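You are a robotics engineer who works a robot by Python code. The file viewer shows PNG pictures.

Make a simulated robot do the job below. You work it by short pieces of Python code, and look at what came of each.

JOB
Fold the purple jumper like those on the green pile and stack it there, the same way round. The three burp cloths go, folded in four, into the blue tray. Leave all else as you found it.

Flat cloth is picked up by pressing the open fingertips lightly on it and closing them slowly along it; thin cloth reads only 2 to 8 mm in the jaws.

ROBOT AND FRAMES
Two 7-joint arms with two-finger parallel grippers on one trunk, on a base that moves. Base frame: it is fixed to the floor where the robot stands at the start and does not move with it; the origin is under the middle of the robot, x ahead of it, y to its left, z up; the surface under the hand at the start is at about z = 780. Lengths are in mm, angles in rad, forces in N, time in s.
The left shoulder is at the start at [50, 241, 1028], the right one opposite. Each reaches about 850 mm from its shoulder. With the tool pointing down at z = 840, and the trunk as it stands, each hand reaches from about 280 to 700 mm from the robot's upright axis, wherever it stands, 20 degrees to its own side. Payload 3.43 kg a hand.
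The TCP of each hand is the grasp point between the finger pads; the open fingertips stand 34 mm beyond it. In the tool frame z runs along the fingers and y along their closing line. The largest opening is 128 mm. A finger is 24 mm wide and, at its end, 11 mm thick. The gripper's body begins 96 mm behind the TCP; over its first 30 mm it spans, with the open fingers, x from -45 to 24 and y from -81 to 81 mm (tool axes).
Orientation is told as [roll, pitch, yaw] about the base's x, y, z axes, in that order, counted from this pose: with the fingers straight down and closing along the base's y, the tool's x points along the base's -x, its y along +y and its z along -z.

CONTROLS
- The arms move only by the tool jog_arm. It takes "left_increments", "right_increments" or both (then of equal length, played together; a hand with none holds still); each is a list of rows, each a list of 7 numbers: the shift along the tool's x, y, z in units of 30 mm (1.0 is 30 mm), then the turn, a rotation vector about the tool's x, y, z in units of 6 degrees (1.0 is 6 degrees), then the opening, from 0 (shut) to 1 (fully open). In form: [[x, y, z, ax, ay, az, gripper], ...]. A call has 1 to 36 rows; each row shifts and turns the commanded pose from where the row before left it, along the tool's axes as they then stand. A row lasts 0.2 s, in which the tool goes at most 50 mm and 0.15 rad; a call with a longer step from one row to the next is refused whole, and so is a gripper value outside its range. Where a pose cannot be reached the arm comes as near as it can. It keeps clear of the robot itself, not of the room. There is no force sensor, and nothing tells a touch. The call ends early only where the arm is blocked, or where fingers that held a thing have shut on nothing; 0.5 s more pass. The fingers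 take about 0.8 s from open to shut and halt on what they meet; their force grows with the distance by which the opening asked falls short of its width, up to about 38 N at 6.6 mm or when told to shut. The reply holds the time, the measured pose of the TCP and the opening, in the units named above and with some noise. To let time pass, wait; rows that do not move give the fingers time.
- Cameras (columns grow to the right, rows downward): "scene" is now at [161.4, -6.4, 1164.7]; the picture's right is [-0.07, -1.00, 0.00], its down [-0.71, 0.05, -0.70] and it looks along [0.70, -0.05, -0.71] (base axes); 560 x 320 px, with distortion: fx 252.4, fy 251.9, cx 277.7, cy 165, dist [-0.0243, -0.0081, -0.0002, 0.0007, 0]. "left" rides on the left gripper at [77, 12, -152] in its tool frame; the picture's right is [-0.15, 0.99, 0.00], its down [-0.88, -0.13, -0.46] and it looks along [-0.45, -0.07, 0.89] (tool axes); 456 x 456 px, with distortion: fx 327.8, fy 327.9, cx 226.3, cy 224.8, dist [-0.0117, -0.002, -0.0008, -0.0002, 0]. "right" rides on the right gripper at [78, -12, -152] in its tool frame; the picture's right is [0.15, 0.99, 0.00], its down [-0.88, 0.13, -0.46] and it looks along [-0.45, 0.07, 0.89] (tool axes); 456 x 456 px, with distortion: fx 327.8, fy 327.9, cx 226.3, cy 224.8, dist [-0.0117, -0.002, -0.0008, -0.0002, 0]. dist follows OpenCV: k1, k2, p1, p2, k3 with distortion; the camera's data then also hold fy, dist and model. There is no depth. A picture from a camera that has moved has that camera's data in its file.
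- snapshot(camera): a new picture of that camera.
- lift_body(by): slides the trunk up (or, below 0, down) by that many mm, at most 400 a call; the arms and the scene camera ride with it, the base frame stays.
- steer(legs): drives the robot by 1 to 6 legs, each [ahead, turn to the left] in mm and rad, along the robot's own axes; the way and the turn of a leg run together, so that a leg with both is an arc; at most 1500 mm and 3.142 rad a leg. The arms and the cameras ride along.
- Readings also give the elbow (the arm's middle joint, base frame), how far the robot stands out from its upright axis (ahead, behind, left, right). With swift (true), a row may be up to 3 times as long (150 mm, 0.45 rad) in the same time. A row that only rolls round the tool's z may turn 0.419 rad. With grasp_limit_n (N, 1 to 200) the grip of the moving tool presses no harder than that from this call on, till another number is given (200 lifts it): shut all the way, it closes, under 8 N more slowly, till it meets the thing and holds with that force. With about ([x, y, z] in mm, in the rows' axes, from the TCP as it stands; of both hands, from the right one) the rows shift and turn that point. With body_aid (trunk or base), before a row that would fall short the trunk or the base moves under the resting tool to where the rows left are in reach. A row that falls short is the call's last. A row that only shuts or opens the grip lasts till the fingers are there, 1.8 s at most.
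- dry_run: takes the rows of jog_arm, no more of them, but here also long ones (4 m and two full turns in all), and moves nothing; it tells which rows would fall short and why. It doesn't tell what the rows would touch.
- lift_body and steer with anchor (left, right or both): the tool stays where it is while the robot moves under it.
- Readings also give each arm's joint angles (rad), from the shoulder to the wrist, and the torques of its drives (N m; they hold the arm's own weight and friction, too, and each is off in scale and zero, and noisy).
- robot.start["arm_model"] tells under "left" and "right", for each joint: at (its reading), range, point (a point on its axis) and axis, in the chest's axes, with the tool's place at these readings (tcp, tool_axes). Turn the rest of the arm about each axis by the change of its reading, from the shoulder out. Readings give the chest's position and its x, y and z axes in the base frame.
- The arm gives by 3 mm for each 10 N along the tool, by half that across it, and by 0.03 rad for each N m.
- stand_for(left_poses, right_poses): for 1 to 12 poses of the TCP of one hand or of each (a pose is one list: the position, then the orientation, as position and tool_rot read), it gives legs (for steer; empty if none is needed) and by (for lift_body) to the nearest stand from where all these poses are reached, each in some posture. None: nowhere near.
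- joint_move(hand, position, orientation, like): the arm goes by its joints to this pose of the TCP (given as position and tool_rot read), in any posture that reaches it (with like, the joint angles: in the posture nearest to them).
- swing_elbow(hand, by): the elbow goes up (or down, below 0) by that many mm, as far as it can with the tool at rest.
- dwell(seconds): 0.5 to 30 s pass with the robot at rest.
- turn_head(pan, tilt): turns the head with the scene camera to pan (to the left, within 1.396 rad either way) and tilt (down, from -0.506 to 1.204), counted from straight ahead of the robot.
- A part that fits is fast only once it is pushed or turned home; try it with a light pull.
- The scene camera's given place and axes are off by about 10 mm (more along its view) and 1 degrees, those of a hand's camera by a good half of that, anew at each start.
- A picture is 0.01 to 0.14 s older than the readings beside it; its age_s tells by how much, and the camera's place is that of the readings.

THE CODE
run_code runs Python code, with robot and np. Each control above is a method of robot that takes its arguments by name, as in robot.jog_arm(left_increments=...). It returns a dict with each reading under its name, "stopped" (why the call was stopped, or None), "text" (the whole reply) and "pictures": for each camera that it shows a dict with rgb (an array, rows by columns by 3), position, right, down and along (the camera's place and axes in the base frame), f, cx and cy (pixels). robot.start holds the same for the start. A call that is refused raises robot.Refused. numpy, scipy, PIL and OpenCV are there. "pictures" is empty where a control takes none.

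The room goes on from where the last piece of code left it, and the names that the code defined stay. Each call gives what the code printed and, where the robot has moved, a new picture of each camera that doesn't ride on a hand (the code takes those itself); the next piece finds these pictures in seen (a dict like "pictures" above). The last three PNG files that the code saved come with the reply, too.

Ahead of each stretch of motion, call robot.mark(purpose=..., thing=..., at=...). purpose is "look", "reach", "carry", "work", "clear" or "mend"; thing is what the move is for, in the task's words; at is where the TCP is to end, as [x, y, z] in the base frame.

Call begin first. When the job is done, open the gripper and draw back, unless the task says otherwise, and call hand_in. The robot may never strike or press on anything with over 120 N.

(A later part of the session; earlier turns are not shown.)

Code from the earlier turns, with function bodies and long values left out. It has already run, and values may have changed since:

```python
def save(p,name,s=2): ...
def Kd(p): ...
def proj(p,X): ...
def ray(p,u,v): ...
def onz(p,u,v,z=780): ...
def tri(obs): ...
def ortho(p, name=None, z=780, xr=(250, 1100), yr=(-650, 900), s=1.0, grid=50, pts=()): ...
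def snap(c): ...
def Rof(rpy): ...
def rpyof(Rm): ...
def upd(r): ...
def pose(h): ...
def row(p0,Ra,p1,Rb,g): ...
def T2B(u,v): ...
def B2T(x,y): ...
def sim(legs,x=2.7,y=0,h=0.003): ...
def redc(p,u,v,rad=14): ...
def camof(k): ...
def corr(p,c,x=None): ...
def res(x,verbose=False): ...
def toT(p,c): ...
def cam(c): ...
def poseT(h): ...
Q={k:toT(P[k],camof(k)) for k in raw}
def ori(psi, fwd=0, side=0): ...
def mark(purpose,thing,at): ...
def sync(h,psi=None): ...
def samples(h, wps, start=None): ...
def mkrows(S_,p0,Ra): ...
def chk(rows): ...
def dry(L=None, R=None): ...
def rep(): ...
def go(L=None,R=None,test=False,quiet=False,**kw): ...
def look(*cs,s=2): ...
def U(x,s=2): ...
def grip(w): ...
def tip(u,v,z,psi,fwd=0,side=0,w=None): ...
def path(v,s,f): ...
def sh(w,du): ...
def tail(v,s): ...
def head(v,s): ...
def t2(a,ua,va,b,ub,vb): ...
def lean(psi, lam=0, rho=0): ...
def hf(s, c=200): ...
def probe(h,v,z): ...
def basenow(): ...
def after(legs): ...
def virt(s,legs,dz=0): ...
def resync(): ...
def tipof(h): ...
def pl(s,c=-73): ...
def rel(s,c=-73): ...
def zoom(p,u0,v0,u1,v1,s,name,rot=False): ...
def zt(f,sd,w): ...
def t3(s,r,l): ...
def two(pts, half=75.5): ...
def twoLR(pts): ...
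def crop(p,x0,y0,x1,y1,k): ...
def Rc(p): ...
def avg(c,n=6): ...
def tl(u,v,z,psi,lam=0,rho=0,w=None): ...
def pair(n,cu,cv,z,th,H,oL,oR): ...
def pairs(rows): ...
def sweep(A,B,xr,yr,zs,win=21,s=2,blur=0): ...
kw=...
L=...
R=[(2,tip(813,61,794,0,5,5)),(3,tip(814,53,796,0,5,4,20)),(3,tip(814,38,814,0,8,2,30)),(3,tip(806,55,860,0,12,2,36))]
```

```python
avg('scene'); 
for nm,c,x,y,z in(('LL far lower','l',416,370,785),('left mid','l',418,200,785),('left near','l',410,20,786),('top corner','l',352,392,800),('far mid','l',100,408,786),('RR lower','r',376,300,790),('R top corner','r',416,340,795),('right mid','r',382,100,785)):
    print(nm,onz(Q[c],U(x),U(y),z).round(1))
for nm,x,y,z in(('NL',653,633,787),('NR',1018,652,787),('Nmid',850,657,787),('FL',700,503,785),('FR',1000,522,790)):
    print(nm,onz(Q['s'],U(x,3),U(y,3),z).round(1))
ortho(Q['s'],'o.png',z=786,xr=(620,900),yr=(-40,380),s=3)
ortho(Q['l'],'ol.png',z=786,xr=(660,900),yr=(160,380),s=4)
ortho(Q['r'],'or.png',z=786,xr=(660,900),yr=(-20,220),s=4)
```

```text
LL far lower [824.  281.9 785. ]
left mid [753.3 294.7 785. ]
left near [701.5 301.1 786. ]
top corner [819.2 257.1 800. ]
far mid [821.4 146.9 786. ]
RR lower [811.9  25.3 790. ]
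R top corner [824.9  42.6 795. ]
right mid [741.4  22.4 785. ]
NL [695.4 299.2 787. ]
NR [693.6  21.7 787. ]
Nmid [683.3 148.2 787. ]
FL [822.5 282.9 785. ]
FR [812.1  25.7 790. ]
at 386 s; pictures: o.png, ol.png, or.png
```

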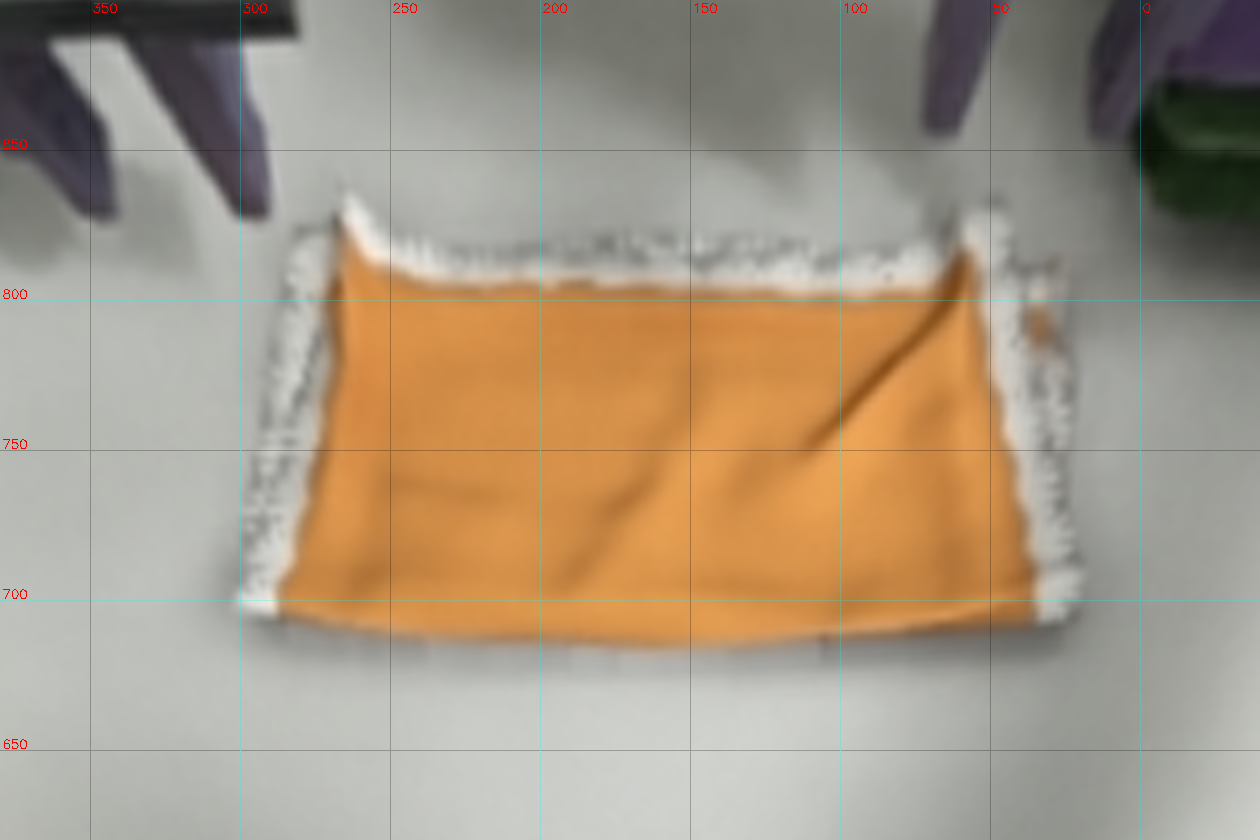

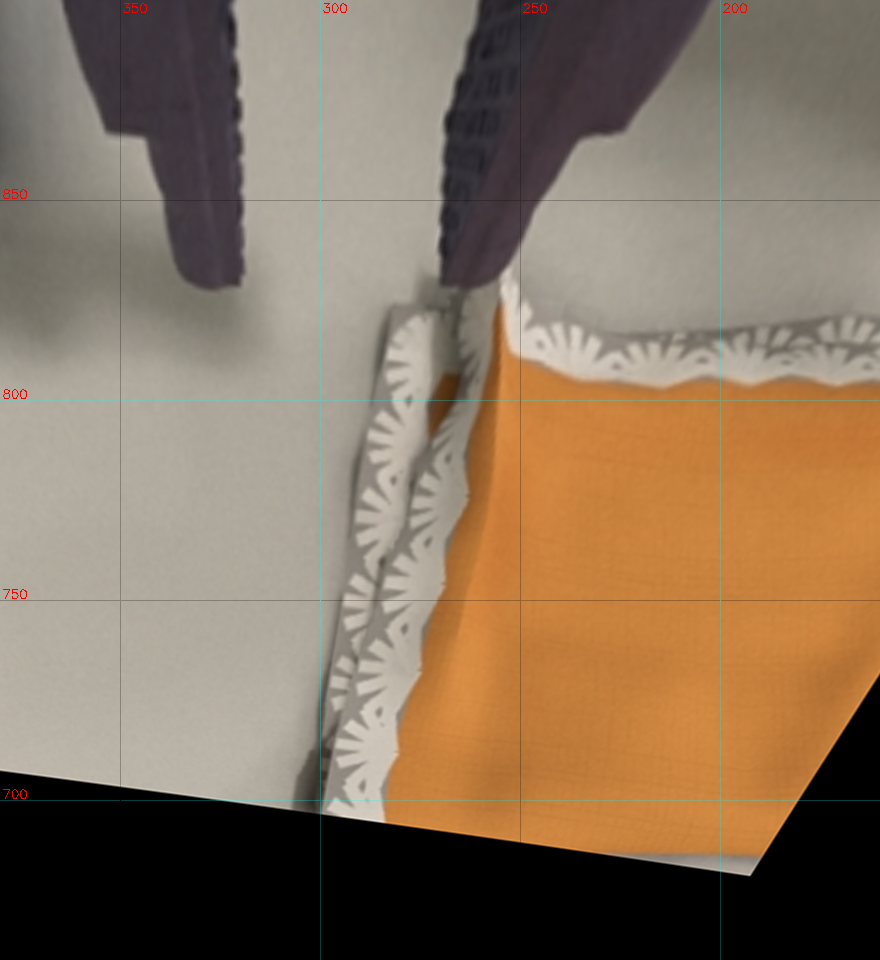

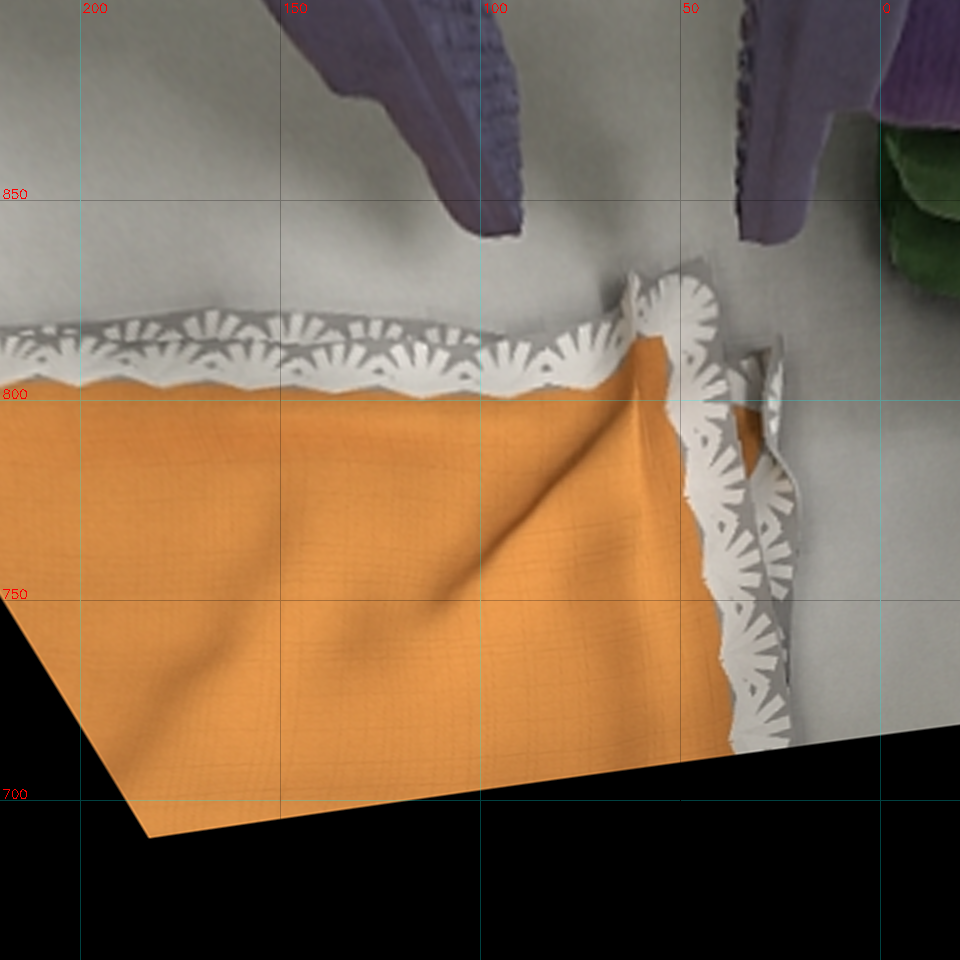

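```python
mark('reach','orange burp cloth',(714,290,788))
L=[(4,tip(735,294,838,0,33,0,34)),(3,tip(714,290,815,0,38,0,34)),(2,tip(714,290,806,0,38,0,34))]
R=[(4,tip(809,170,858,0,14,1,40)),(3,tip(809,255,835,0,14,0,42)),(2,tip(808,267,812,0,14,0,42))]
go(L=L,R=R,test=True)
dry(L=[tip(714,290,815,0,38,0,34),tip(714,290,zt(38,0,0)-1.8,0,38,0,34),tip(714,283,zt(38,0,0)-1.8,0,38,0,0)],R=[tip(809,255,835,0,14,0,42),tip(808,267,zt(14,0,0)-1.5,0,14,0,42),tip(808,260,zt(14,0,0)-1.5,0,14,0,0)])
```

```text
rows 9 {'left': (np.float64(19.5), np.float64(0.082)), 'right': (np.float64(33.9), np.float64(0.014))}
every row is in reach
every row is in reach
at 386 s; pictures: scene
```

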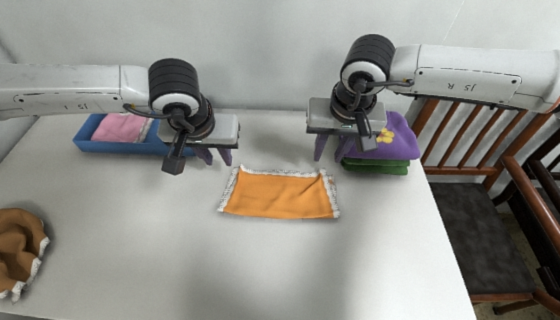

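```python
go(L=L,R=R)
look('scene','right','left')
```

```text
left [693.3 289.6 833.2] err [ 0.3 -0.4  0.4] [0.1 0.  0.1] w 33.2 q [1.368, 0.688, -2.018, 2.299, -2.752, 1.428, -1.26] tq [9.8, 1.41, 5.6, 1.64] elb [ 575.  572. 1118.]
right [800.7 267.3 845.4] err [0.9 0.3 0.4] [-0.2  0.  -0.1] w 41.8 q [1.457, -0.243, -1.789, 0.969, -1.796, 1.278, -1.857] tq [16.04, 1.72, 4.84, -1.02] elb [ 625.   -0. 1139.]
chest [ 280.7  148.  1177.1] t 388.7
at 389 s; pictures: scene, scene.png, right.png, left.png
```

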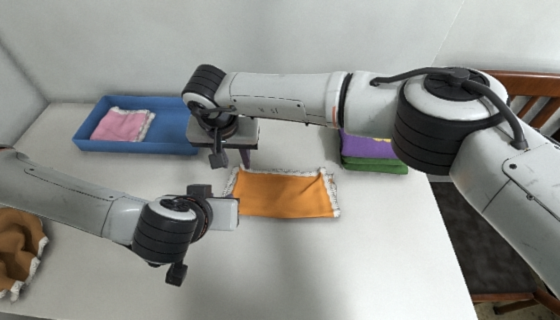

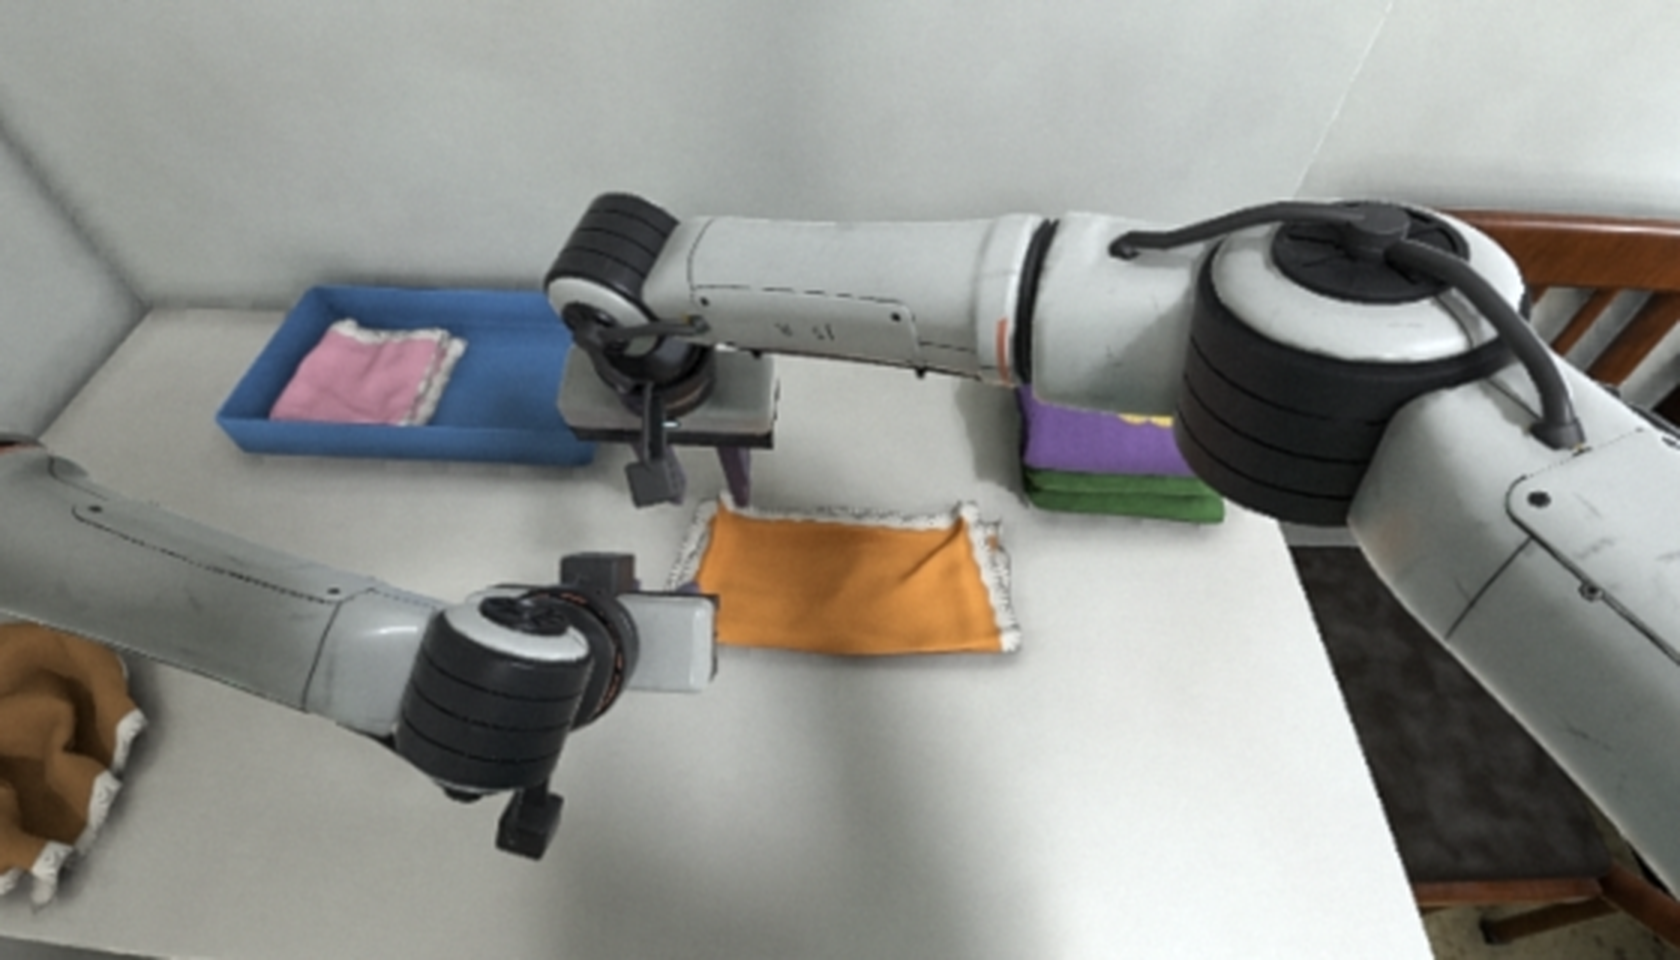

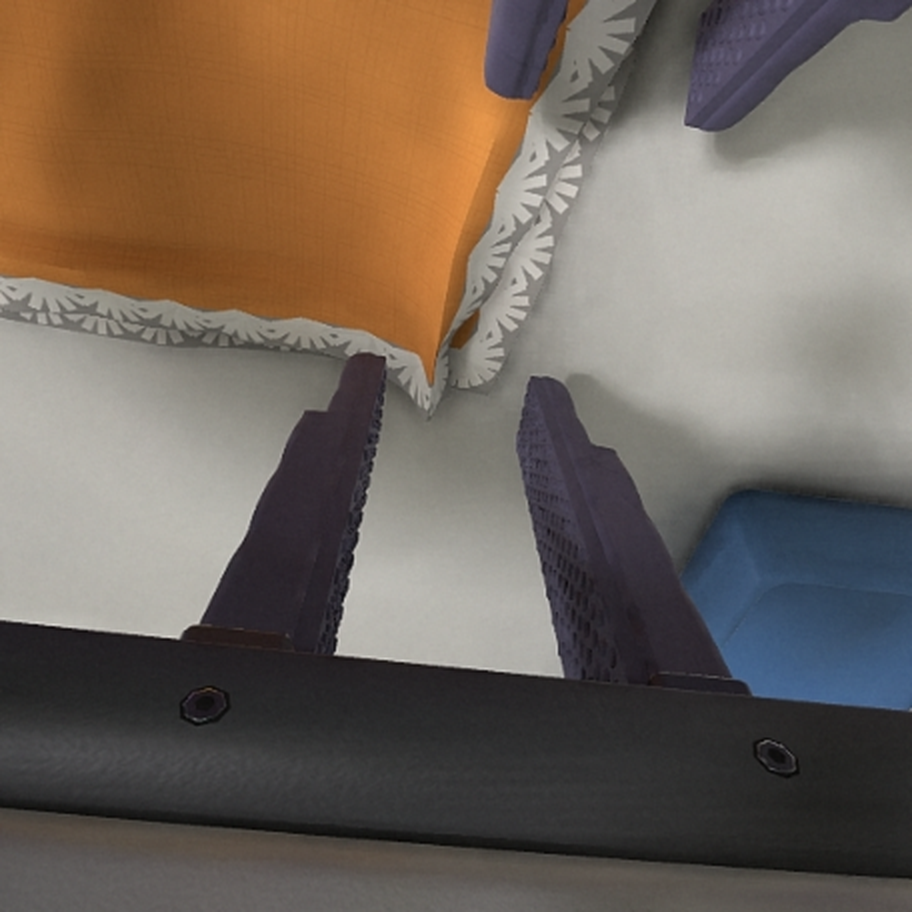

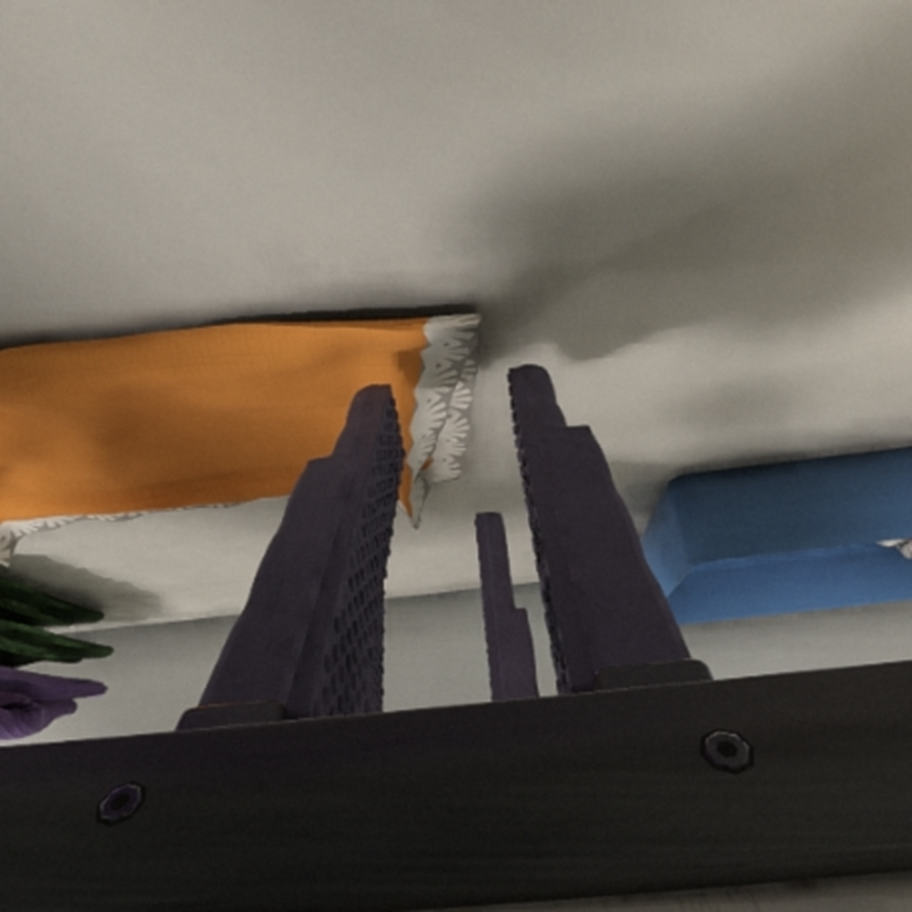

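```python
zl=zt(38,0,0)-1.8; zr=zt(14,0,0)-1.5
L=[(3,tip(715,290,zl,0,38,0,34)),(1,tip(715,290,zl,0,38,0,34)),(6,tip(715,283,zl,0,38,0,0))]
R=[(3,tip(807,268,zr,0,14,0,42)),(1,tip(807,268,zr,0,14,0,42)),(6,tip(807,260,zr,0,14,0,0))]
go(L=L,R=R)
look('right','left')
```

```text
left [694.3 283.6 815.9] err [0.2 0.6 1.3] [ 0.2 -0.4  0.1] w 8.5 q [1.326, 0.653, -2.032, 2.25, -2.798, 1.422, -1.241] tq [8.65, 1.26, 4.41, 1.66] elb [ 579.  563. 1106.]
right [798.8 260.9 818.4] err [-0.   0.9  1.8] [ 0.1 -0.1 -0.2] w 3.8 q [1.414, -0.227, -1.822, 0.976, -1.824, 1.23, -1.843] tq [15.41, 2.45, 3.63, -1.56] elb [ 624.   -5. 1125.]
chest [ 280.2  148.1 1177.1] t 391.8
at 392 s; pictures: scene, right.png, left.png
```

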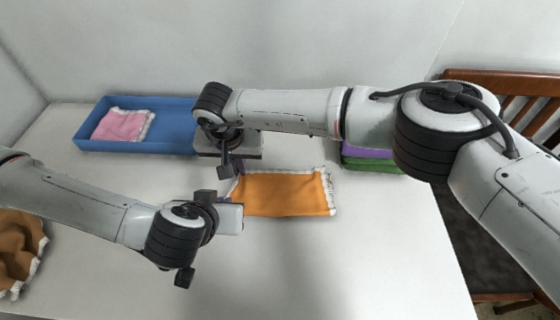

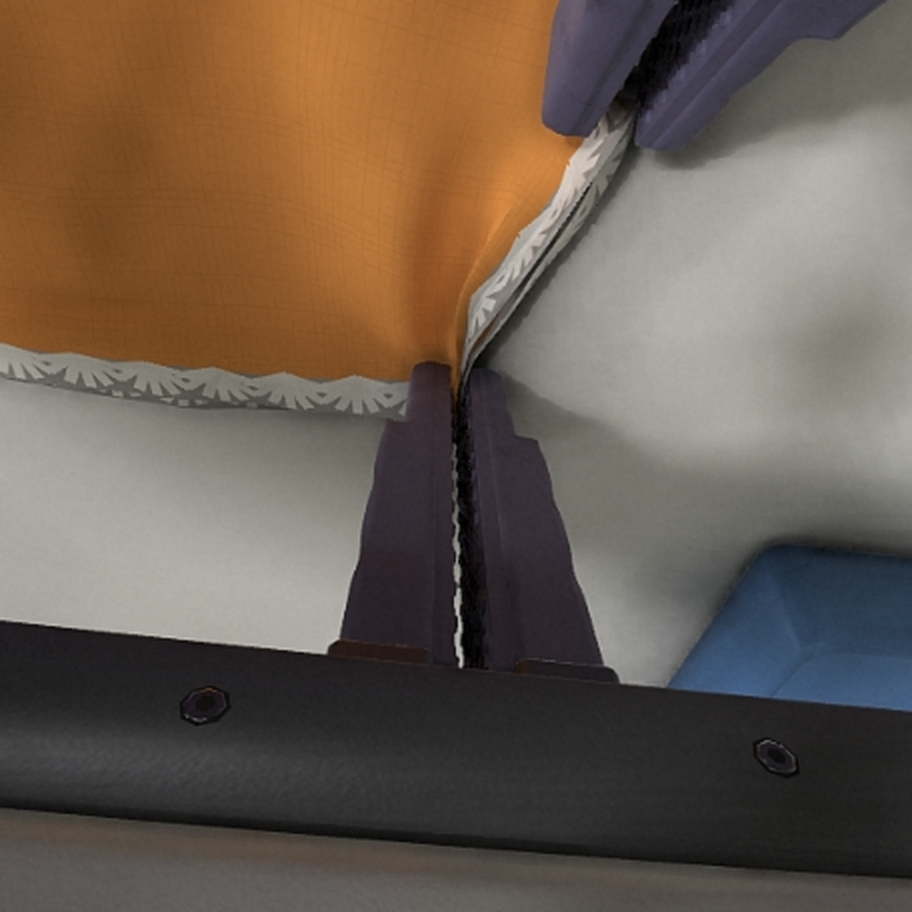

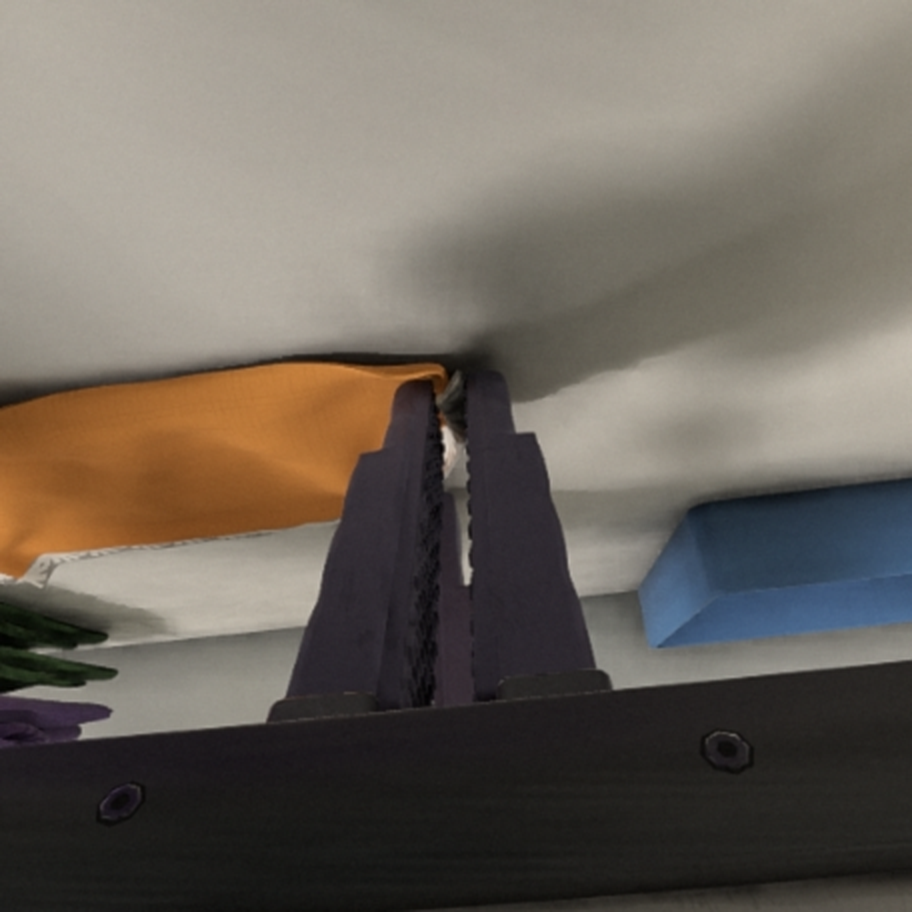

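```python
mark('work','orange burp cloth',(760,60,805))
L=[(2,tip(715,276,821,0,38,1)),(2,tip(715,249,869,0,37,3)),(2,tip(715,198,900,0,37,6)),(3,tip(715,143,901,0,36,9))]
R=[(2,tip(807,257,817,0,14,1)),(2,tip(807,234,861,0,14,4)),(2,tip(807,190,889,0,13,8)),(3,tip(806,141,890,0,13,11))]
go(L=L,R=R)
look('scene','right','left')
```

```text
left [695.  138.5 928.3] err [ 0.  -0.2  0.1] [-0.1 -0.   0.3] w 8.5 q [1.564, 0.07, -1.77, 1.991, -2.199, 1.752, -1.257] tq [11.94, 1.78, 6.68, 0.05] elb [ 641.  391. 1172.]
right [798.7 135.2 923. ] err [0.4 0.5 0.5] [-0.1 -0.   0.1] w 3.8 q [1.578, 0.358, -1.672, 1.592, -1.728, 1.222, -1.854] tq [15.37, 1.83, 6.46, -1.19] elb [ 627. -183. 1178.]
chest [ 280.7  148.2 1178.1] t 394.1
at 394 s; pictures: scene, scene.png, right.png, left.png
```

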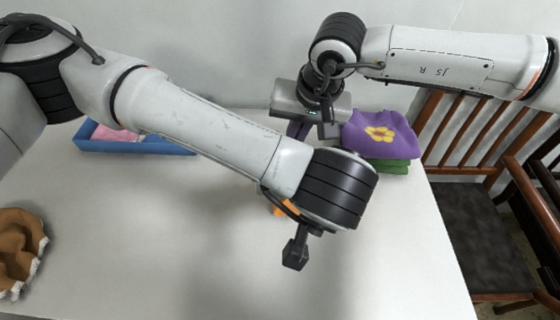

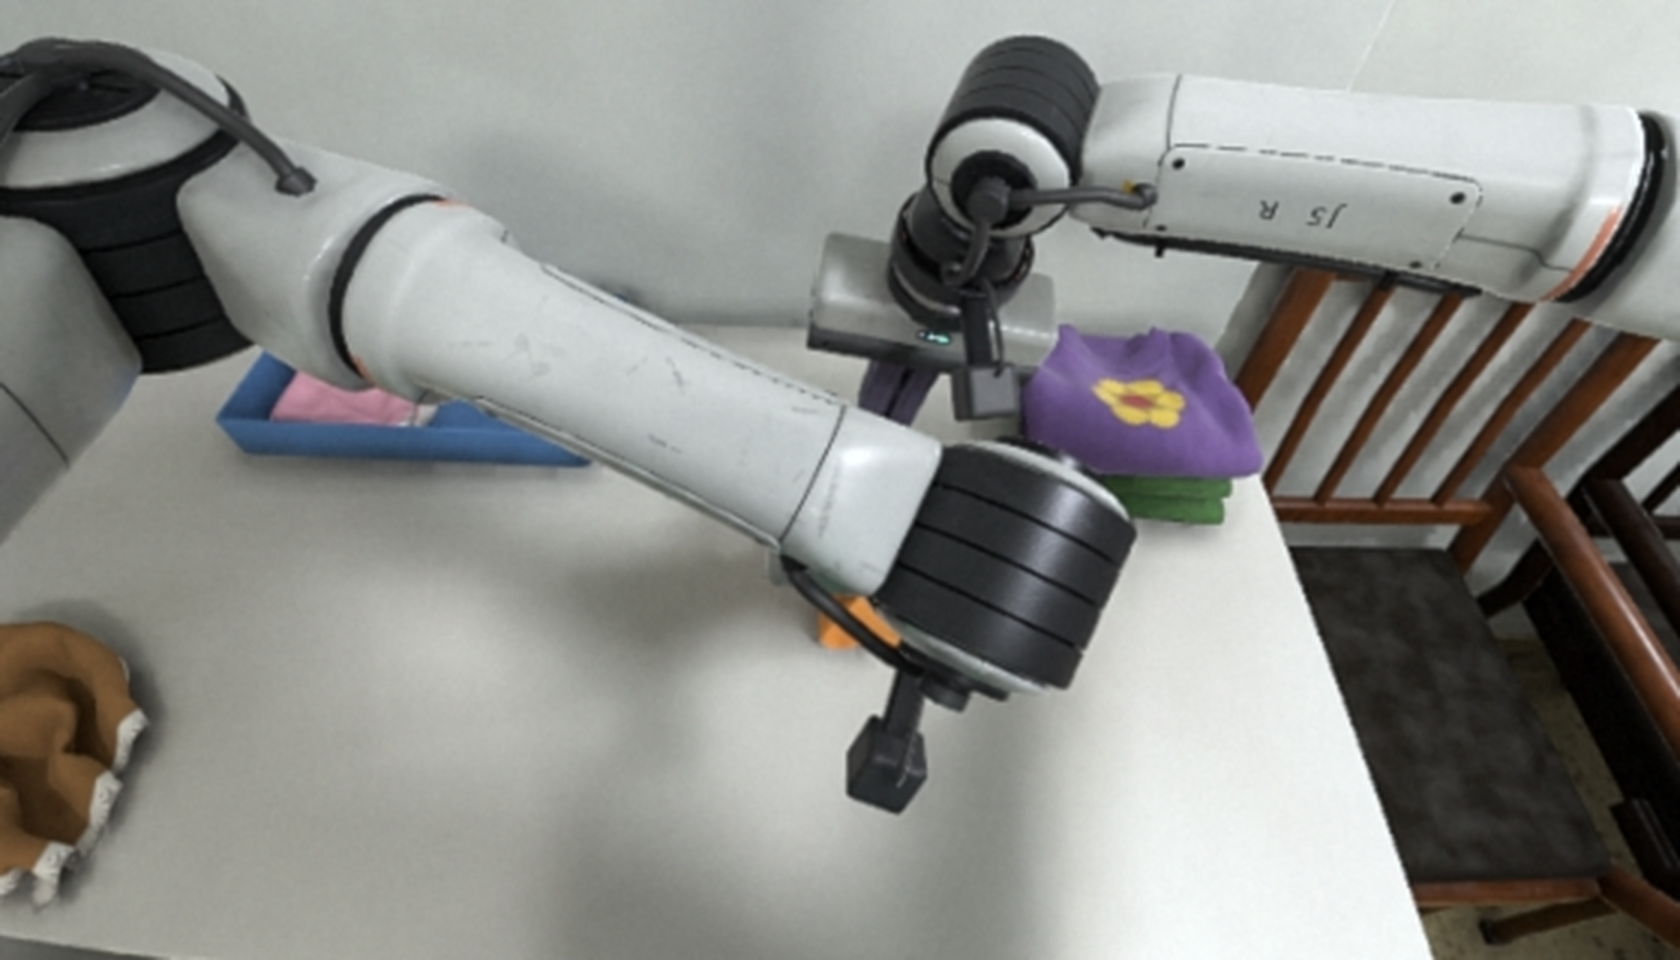

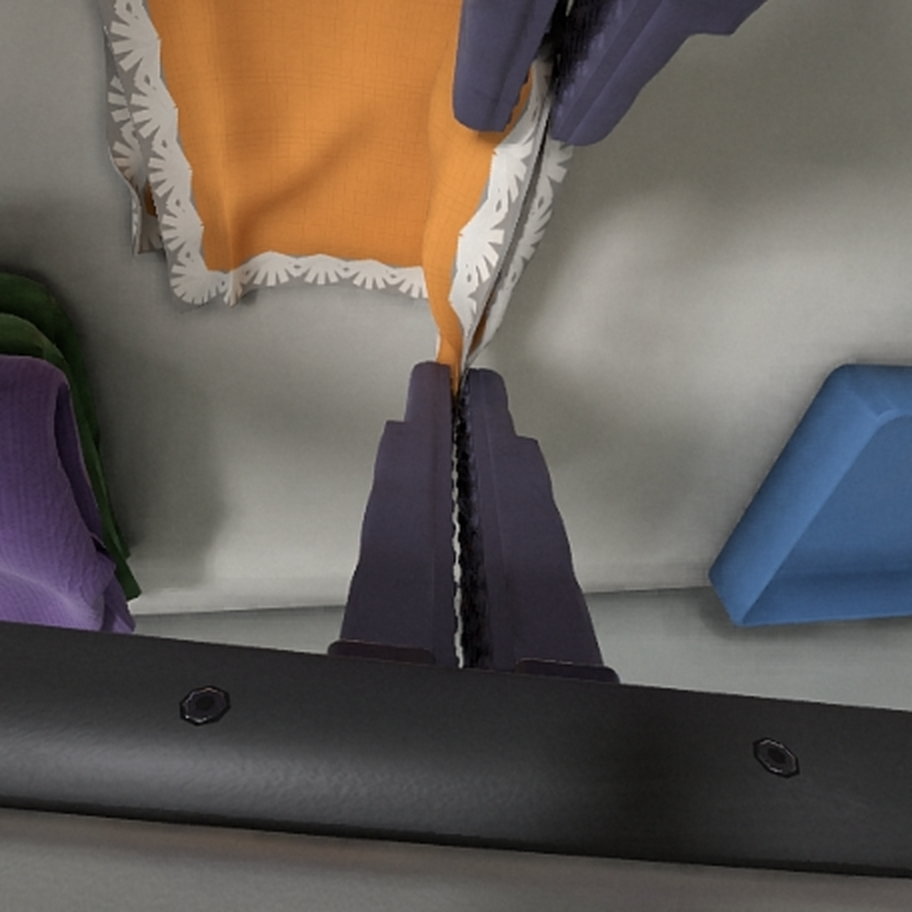

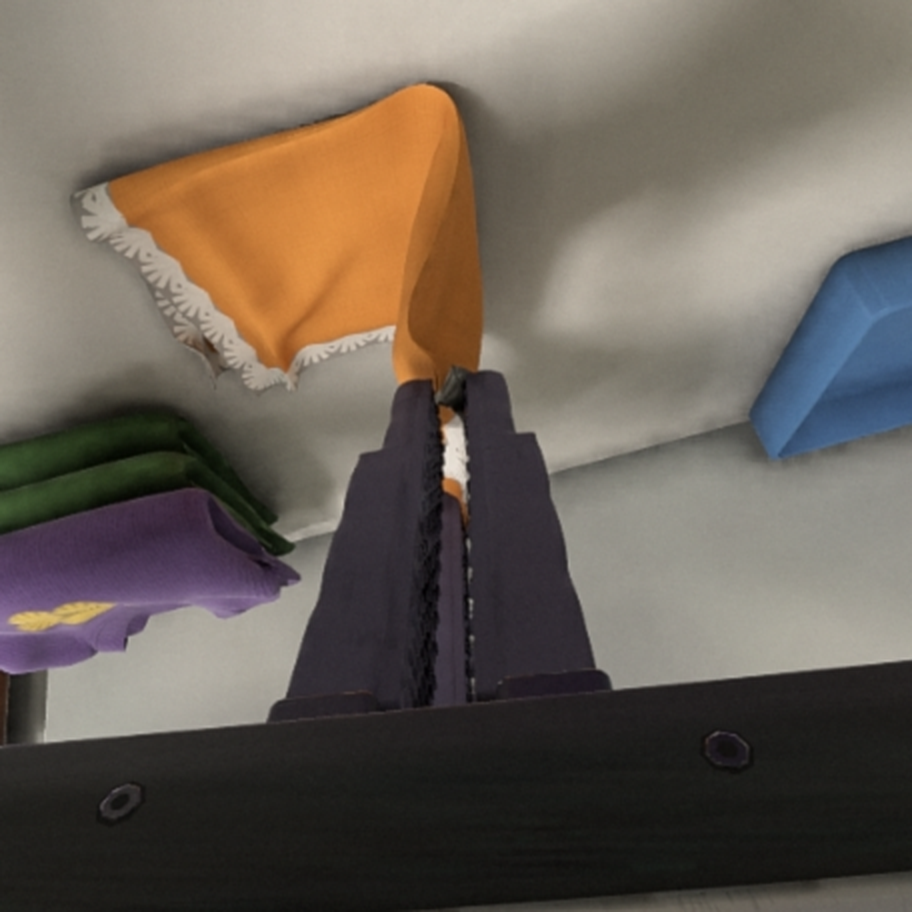

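```python
for nm,c,x,y,z in(('NR','l',74,194,788),('mid','l',150,290,785),('FRlow','l',215,380,792),('FRtop','l',255,390,792),('fold near','l',425,85,788),('right','r',106,30,785),('right2','r',108,130,785),('FRlow','r',134,252,790),('far','r',400,298,786)):
    print(nm,onz(Q[c],U(x),U(y),z).round(1))
```

```text
NR [693.9  33.1 788. ]
mid [748.3  32.1 785. ]
FRlow [809.7  33.2 792. ]
FRtop [826.3  47.7 792. ]
fold near [687.8 162.9 788. ]
right [736.1  32.3 785. ]
right2 [767.5  27.4 785. ]
FRlow [811.1  30.1 790. ]
far [827.8 137.5 786. ]
at 394 s; pictures: none, as the robot has not moved
```

```python
L=[(2,tip(715,105,875,0,36,12)),(2,tip(714,77,836,0,35,15)),(3,tip(714,64,808,0,35,17))]
R=[(2,tip(807,108,866,0,12,15)),(2,tip(807,82,830,0,11,19)),(3,tip(807,70,803,0,11,22))]
go(L=L,R=R)
look('scene','right','left')
```

```text
left [695.2  55.8 834.6] err [ 0.7 -0.1 -0. ] [-0.1 -0.   0.2] w 8.5 q [1.393, -0.309, -1.946, 1.468, -2.231, 1.679, -1.335] tq [11.5, -0.13, 6.26, -0.31] elb [ 615.  277. 1120.]
right [801.2  57.5 834.9] err [ 0.6 -0.   1. ] [-0.2  0.1 -0.1] w 3.8 q [1.351, 0.646, -1.67, 1.62, -1.716, 0.927, -2.121] tq [15.41, 2.23, 6.56, 0.3] elb [ 583. -265. 1120.]
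chest [ 280.7  148.1 1178.2] t 396.0
at 396 s; pictures: scene, scene.png, right.png, left.png
```

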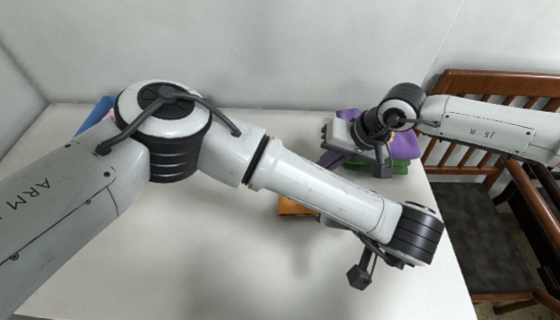

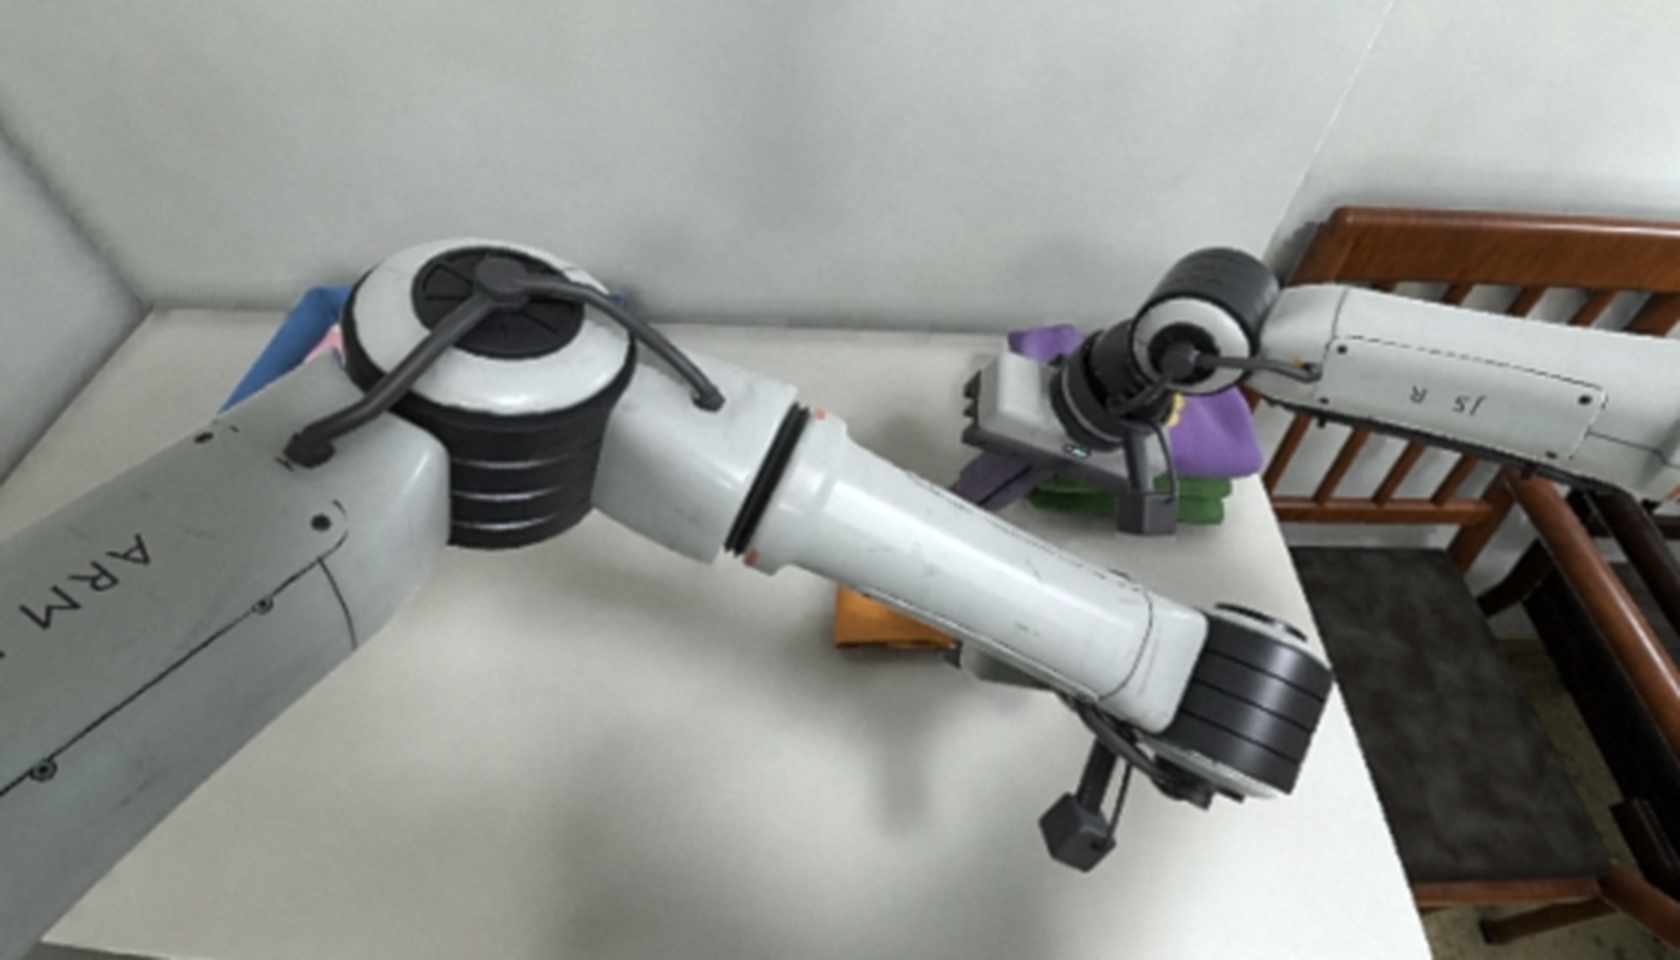

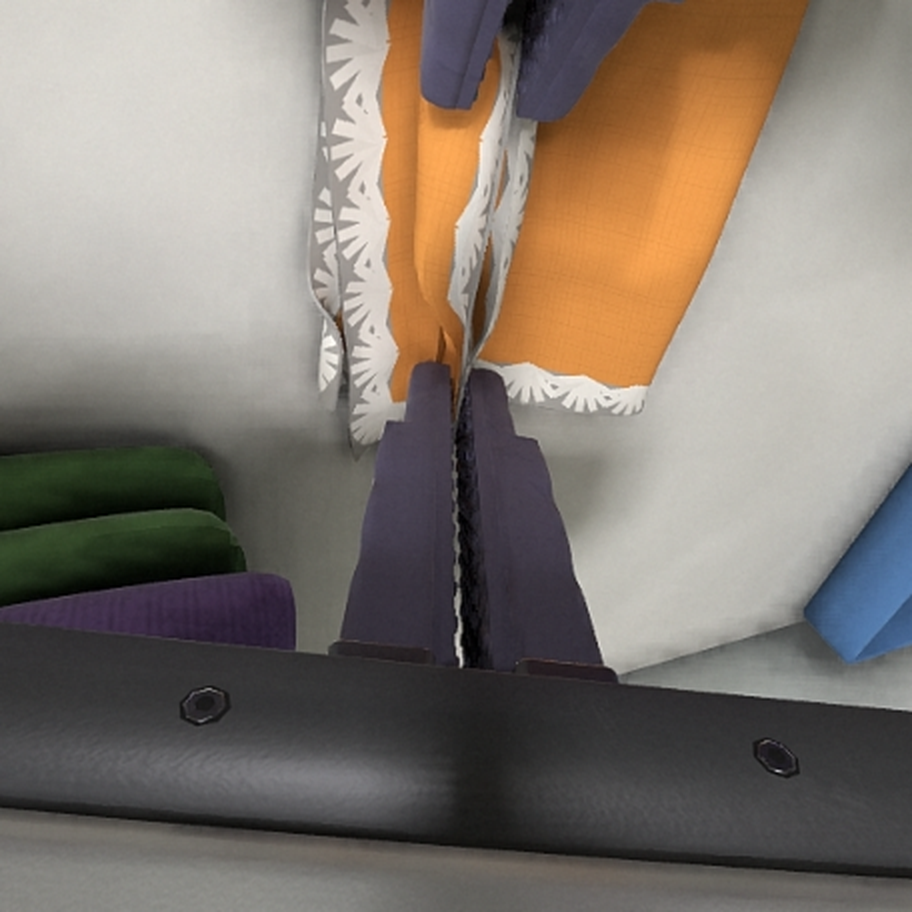

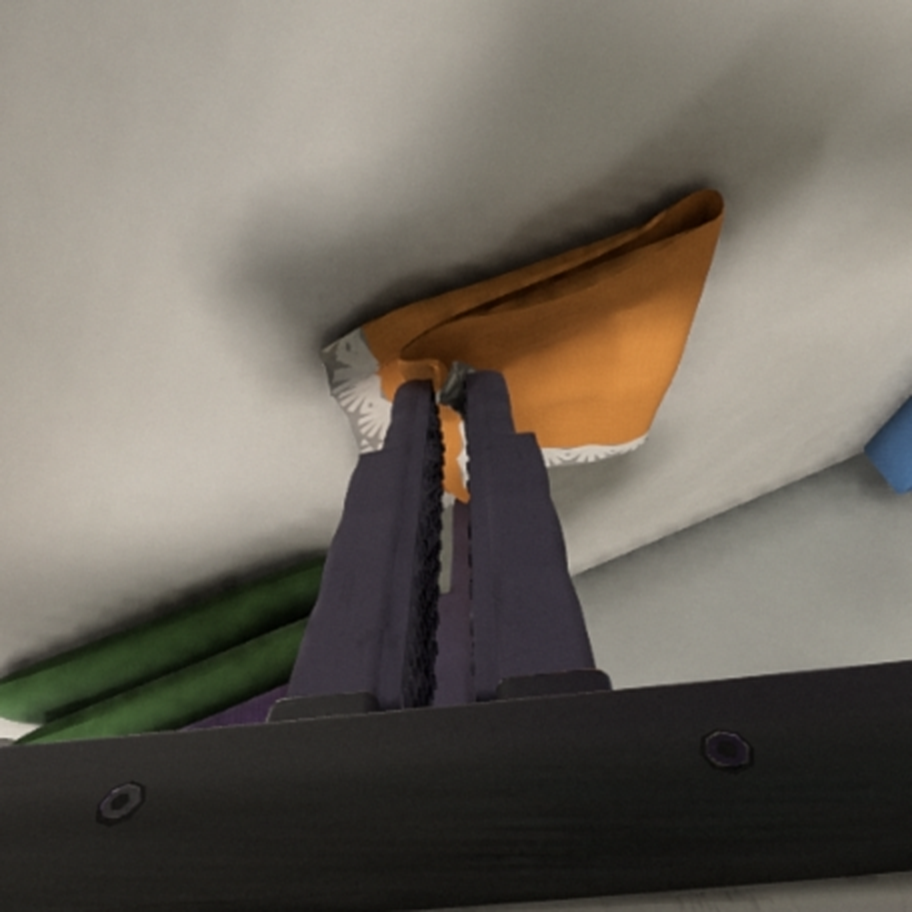

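```python
mark('clear','orange burp cloth',(745,150,870))
L=[(2,tip(714,59,807,0,35,15,18)),(3,tip(714,42,805,0,35,9,20)),(2,tip(714,30,806,0,35,5,20)),(3,tip(712,24,835,0,34,3,26)),(3,tip(716,60,872,0,32,0,44)),(4,tip(740,145,872,0,30,-3,56))]
R=[(2,tip(806,65,801,0,11,19,18)),(3,tip(805,46,797,0,11,12,20)),(2,tip(803,33,797,0,11,8,20)),(3,tip(798,30,830,0,10,7,22)),(3,tip(790,5,890,0,8,6,26)),(4,tip(735,-75,905,0,10,6,30))]
go(L=L,R=R,test=True)
```

```text
rows 17 {'left': (np.float64(27.0), np.float64(0.039)), 'right': (np.float64(32.2), np.float64(0.044))}
every row is in reach
at 396 s; pictures: scene
```

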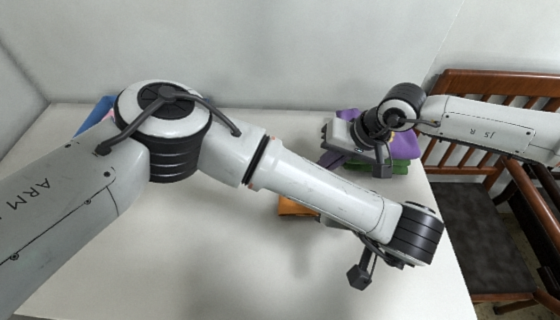

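```python
go(L=L,R=R)
look('scene','right','left')
```

```text
left [723.6 146.4 901.5] err [ 0.6 -0.2  0.1] [ 0.1 -0.1  0.2] w 54.5 q [1.494, 0.269, -1.744, 1.986, -2.246, 1.485, -1.326] tq [12.25, 0.92, 7.36, -0.35] elb [ 634.  452. 1152.]
right [729.4 -78.4 938.8] err [0.3 0.1 0.5] [ 0.2 -0.3 -0.1] w 30.2 q [1.637, 1.014, -1.679, 2.026, -1.66, 1.325, -2.108] tq [11.76, 1.51, 6.15, -1.18] elb [ 511. -346. 1188.]
chest [ 280.9  148.  1178.4] t 399.9
at 400 s; pictures: scene, scene.png, right.png, left.png
```

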